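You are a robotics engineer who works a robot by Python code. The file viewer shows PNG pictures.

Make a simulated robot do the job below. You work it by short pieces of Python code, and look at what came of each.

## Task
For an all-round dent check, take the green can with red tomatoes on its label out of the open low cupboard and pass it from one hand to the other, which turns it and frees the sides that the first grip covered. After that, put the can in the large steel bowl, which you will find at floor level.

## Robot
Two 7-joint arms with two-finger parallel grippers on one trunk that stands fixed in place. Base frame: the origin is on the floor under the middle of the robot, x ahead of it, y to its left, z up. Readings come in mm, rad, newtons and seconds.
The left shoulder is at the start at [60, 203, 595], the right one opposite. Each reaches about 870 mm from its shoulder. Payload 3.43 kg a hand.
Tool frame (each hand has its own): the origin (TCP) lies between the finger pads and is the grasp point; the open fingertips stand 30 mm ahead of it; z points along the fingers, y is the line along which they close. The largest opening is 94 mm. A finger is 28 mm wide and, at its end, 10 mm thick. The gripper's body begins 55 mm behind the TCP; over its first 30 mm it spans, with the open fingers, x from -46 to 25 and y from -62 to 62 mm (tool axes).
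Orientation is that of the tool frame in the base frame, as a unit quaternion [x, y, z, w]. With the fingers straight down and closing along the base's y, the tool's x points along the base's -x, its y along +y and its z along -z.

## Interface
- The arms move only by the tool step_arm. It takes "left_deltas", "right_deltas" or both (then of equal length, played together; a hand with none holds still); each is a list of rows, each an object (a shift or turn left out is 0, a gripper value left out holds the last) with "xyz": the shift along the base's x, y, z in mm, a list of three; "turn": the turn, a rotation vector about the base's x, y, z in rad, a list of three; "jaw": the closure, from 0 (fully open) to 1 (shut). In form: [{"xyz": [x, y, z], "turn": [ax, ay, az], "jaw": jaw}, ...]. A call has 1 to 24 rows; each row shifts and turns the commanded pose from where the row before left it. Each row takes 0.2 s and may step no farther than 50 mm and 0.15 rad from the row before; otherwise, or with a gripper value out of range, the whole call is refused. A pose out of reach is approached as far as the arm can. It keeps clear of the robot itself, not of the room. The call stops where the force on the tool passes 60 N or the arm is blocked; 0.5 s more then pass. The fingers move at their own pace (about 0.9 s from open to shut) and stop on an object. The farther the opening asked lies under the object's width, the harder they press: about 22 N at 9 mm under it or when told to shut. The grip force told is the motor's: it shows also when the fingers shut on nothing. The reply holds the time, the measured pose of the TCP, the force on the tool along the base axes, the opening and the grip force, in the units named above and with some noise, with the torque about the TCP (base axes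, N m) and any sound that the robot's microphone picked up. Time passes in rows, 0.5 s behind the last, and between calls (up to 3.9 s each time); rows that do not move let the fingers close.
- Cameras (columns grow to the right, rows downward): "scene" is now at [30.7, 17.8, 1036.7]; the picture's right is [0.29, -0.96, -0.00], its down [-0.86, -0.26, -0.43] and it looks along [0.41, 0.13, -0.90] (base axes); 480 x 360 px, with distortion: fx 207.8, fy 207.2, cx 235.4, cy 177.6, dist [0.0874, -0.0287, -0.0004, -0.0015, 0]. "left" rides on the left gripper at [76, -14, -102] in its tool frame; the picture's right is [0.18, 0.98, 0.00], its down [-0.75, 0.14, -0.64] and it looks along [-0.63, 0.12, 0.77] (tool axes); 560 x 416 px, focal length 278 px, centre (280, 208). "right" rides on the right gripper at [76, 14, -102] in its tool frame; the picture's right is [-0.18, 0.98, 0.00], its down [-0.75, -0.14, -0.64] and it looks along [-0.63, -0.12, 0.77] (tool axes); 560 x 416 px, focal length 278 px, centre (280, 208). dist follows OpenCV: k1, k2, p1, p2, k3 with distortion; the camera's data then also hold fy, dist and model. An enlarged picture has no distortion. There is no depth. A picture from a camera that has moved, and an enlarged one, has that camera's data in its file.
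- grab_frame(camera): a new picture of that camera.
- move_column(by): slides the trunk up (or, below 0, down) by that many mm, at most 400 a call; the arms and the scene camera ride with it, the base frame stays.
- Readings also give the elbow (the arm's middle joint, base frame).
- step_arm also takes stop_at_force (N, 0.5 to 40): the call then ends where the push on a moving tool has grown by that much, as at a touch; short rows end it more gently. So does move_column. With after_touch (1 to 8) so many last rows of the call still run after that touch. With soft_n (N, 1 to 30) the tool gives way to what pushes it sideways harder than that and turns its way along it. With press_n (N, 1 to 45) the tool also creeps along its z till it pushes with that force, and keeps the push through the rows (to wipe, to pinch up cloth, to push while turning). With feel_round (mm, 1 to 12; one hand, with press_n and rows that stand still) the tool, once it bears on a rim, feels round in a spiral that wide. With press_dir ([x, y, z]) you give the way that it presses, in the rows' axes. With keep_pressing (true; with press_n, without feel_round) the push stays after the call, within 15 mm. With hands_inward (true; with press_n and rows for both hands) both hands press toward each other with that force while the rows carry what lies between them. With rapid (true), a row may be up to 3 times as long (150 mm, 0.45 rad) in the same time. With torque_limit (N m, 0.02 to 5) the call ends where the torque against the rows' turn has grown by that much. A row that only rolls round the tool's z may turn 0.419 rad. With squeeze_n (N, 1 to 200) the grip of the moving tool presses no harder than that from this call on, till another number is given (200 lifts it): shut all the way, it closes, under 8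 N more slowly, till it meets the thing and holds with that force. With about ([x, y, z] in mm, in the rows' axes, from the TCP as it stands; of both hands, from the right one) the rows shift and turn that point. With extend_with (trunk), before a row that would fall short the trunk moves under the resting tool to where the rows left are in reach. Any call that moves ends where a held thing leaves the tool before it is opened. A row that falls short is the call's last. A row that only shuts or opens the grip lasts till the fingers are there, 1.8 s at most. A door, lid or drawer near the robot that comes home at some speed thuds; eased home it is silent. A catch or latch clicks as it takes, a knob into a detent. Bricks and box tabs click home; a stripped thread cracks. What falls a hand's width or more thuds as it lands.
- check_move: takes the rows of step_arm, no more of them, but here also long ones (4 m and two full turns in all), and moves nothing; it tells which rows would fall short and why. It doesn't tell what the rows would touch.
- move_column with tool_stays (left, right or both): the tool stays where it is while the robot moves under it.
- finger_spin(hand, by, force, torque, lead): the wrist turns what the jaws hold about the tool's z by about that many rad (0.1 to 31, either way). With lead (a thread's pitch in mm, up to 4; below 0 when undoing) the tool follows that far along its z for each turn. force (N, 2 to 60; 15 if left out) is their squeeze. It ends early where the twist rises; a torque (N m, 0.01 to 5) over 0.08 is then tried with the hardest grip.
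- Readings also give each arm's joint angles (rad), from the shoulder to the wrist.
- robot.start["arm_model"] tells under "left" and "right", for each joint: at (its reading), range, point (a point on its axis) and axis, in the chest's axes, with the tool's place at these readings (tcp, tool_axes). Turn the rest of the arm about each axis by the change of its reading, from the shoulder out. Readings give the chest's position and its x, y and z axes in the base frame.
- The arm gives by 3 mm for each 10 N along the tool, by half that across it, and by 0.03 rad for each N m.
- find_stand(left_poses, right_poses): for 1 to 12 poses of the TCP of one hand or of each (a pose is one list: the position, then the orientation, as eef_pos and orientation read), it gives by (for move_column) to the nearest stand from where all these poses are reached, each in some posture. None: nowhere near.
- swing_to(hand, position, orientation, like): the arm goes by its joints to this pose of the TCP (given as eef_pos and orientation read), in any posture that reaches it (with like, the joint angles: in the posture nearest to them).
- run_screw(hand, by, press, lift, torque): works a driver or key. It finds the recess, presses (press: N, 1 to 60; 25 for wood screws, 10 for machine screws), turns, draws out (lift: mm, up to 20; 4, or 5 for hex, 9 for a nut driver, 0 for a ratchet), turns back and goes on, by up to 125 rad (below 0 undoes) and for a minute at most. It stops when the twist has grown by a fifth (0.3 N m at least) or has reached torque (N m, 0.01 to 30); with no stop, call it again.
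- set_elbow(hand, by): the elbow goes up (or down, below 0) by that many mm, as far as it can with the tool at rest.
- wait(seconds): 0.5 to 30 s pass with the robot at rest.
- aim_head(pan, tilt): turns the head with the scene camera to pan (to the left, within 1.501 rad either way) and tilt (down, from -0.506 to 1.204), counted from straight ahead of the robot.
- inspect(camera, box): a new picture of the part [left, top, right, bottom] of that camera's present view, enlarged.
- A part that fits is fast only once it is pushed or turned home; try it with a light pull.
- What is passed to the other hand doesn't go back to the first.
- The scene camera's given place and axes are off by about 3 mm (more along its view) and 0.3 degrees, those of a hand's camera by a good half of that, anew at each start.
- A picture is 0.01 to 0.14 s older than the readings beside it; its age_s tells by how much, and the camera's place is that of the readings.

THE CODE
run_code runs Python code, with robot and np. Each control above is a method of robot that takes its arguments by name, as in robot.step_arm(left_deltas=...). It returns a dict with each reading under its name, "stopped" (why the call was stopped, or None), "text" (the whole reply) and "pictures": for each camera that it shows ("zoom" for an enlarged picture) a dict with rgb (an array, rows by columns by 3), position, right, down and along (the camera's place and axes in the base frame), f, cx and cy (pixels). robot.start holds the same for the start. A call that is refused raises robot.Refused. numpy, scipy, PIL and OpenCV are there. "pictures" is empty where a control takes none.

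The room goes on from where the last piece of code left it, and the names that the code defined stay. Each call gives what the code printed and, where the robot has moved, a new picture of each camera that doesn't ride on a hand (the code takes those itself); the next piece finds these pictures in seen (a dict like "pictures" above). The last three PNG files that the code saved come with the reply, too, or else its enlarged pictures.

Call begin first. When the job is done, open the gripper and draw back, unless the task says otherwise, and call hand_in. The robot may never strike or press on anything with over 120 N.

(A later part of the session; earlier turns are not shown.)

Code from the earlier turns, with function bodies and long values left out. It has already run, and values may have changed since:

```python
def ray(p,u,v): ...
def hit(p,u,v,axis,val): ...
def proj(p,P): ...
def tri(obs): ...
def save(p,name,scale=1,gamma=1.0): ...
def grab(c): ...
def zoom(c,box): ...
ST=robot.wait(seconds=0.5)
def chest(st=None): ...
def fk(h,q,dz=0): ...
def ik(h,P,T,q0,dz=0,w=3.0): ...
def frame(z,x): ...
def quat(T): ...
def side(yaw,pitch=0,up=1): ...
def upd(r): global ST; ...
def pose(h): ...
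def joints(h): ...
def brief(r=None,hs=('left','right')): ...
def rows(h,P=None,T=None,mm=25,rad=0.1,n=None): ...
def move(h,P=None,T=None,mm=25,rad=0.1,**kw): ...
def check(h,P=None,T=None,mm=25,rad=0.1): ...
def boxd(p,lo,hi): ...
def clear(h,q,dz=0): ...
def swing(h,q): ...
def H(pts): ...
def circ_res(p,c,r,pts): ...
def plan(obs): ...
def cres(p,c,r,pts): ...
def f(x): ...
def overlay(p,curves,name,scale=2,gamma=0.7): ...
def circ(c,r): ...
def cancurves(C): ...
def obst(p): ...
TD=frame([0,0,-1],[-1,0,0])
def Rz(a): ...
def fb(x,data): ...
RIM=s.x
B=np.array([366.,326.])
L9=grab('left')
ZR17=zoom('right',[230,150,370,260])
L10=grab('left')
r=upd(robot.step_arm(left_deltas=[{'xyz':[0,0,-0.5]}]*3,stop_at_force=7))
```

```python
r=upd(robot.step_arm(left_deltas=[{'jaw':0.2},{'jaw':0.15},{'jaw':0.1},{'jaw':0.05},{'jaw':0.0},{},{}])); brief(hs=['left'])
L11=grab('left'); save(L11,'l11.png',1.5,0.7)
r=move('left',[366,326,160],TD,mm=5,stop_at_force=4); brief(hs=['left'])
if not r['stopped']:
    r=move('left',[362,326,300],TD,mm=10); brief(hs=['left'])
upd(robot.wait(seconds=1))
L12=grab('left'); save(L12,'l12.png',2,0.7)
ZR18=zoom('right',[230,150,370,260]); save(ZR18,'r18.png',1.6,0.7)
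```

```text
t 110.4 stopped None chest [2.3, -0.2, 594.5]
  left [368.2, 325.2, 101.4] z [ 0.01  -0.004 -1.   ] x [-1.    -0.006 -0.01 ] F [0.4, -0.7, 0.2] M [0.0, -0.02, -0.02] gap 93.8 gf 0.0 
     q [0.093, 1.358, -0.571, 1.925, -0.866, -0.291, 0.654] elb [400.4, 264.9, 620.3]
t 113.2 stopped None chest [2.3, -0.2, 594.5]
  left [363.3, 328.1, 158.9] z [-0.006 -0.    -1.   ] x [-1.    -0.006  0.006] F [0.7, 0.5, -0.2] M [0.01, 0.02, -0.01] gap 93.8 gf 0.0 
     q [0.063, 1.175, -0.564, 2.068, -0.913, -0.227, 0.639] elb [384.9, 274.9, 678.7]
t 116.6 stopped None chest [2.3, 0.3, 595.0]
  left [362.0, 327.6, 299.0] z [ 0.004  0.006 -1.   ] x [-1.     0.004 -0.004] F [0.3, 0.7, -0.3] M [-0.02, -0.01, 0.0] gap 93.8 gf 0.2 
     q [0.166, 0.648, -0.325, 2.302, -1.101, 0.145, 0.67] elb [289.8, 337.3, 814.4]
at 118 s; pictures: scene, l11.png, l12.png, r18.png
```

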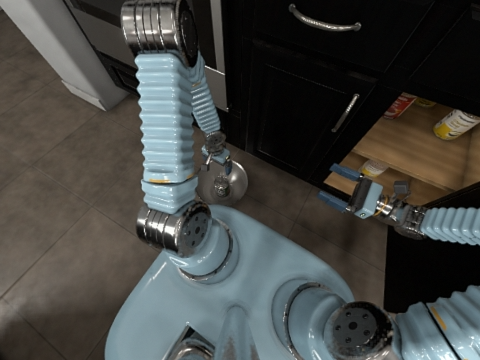

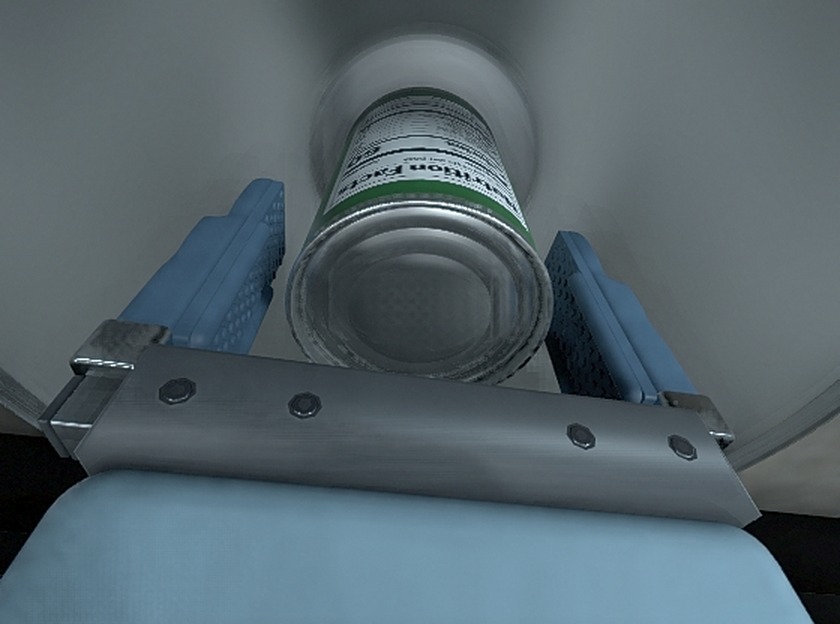

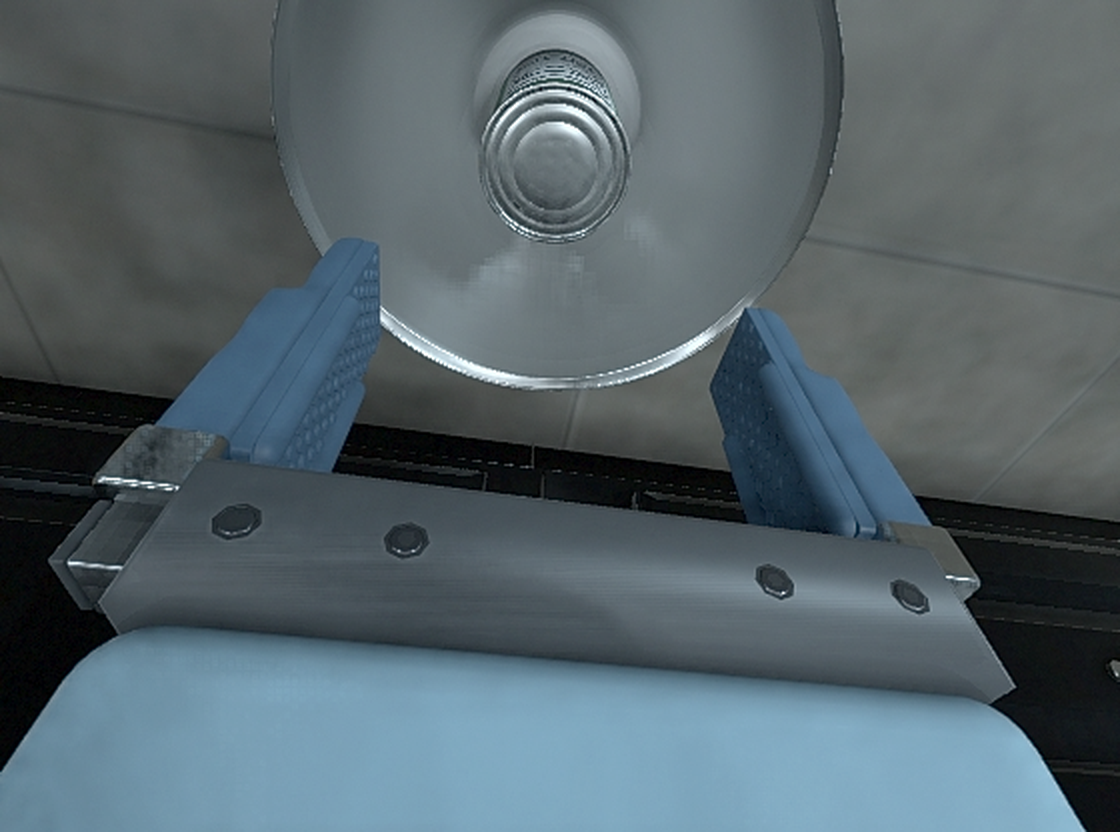

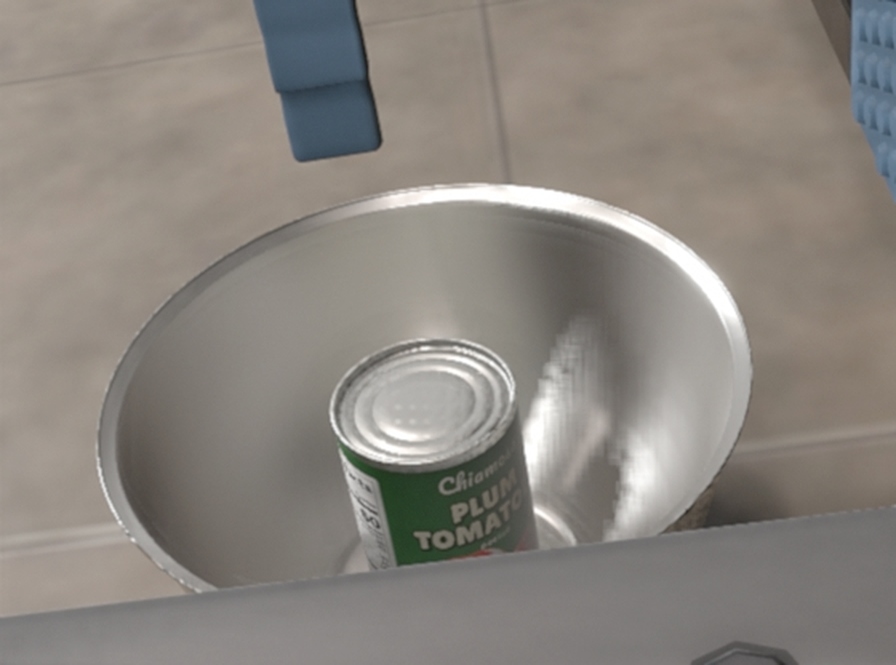

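```python
r=move('left',[370,345,560],TD,mm=15); brief()
upd(robot.aim_head(pan=-0.45,tilt=0.85)); upd(robot.wait(seconds=1))
Sf=grab('scene'); Zf=zoom('scene',[150,95,280,230]); save(Zf,'zf.png',2,0.6); save(Sf,'sf.png',2,0.55)
upd(robot.aim_head(pan=0.295,tilt=1.124)); upd(robot.wait(seconds=1))
ZBf=zoom('scene',[145,145,245,220]); save(ZBf,'zbf.png',2,0.7)
```

```text
t 121.6 stopped None chest [2.1, 0.3, 595.0]
  left [370.6, 344.1, 560.7] z [-0.002  0.    -1.   ] x [-1.     0.002  0.002] F [0.7, 0.5, -0.2] M [0.02, -0.05, -0.04] gap 93.8 gf 0.0 
     q [0.349, -0.019, 0.112, 2.145, -0.414, 0.972, -0.01] elb [92.0, 328.1, 913.4]
  right [397.5, -74.6, 482.3] z [0.002 1.    0.   ] x [-0.002  0.     1.   ] F [-0.1, -0.2, -0.8] M [0.01, -0.01, 0.0] gap 93.6 gf 0.0 
     q [0.354, 0.752, 0.042, 2.213, 1.187, 1.255, 0.182] elb [307.2, -365.9, 779.0]
at 127 s; pictures: scene, zf.png, sf.png, zbf.png
```

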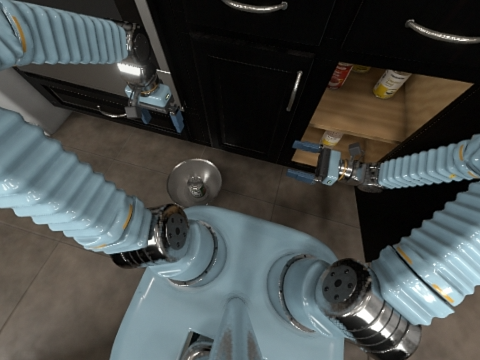

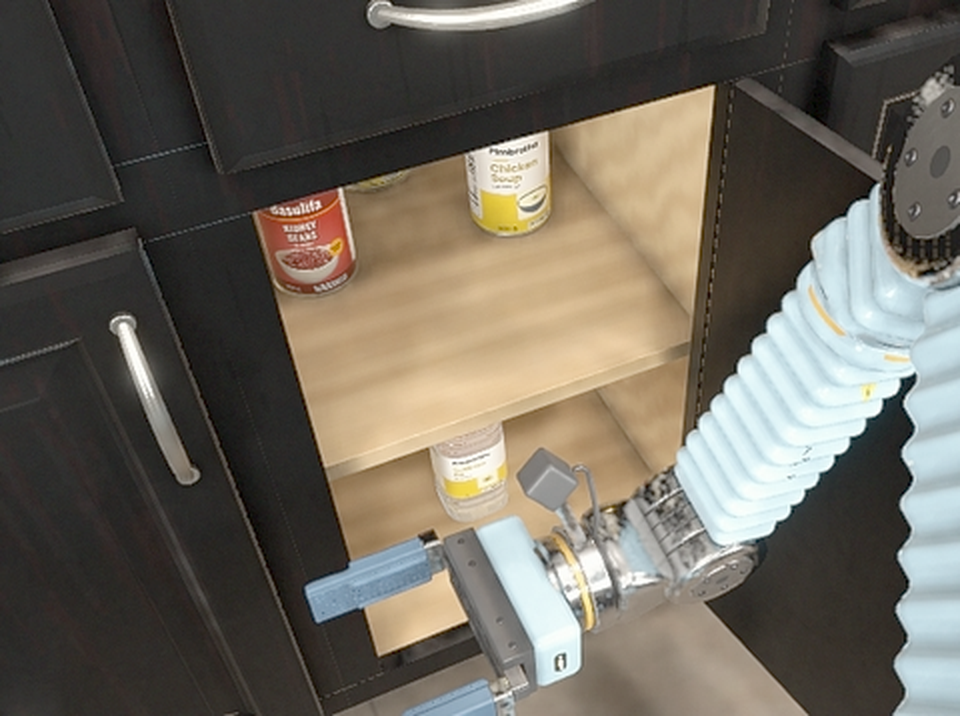

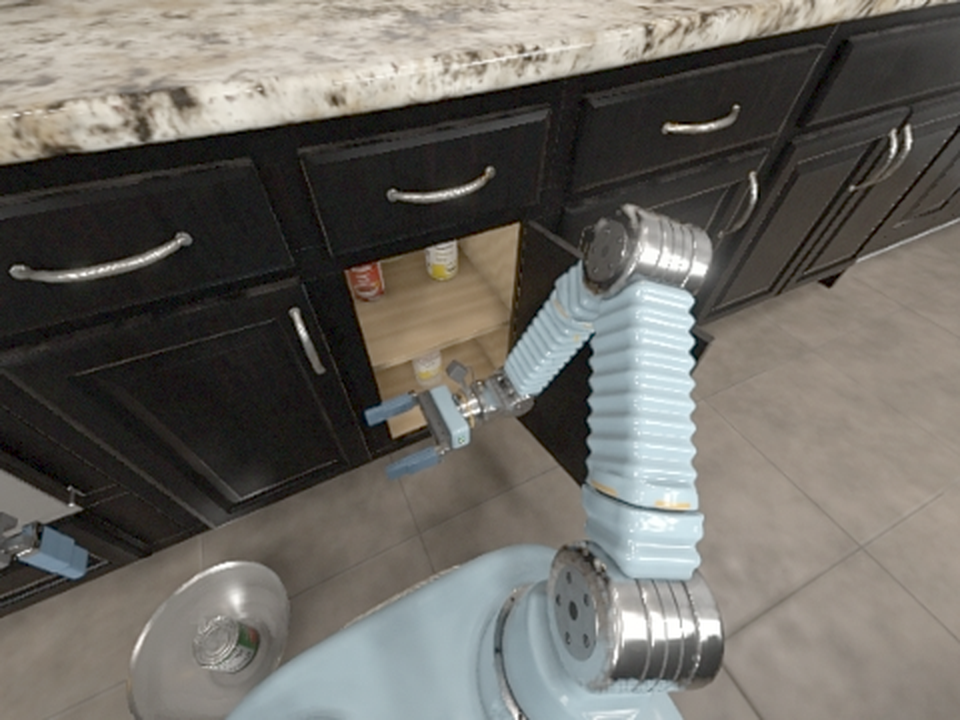

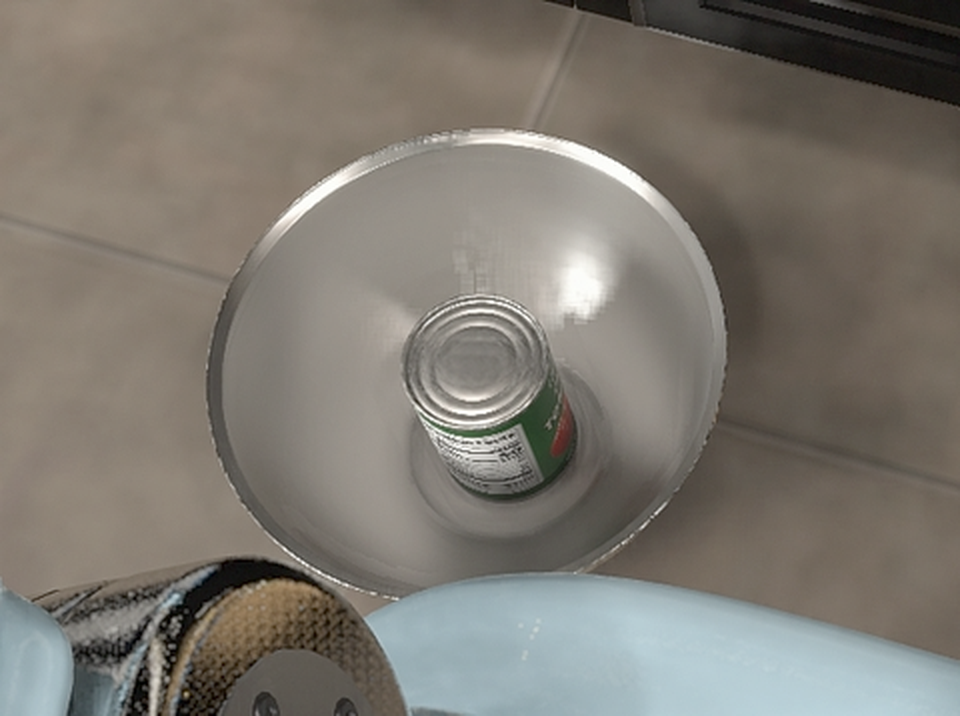

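Request:
hand_in()

```text
Handed in.
```

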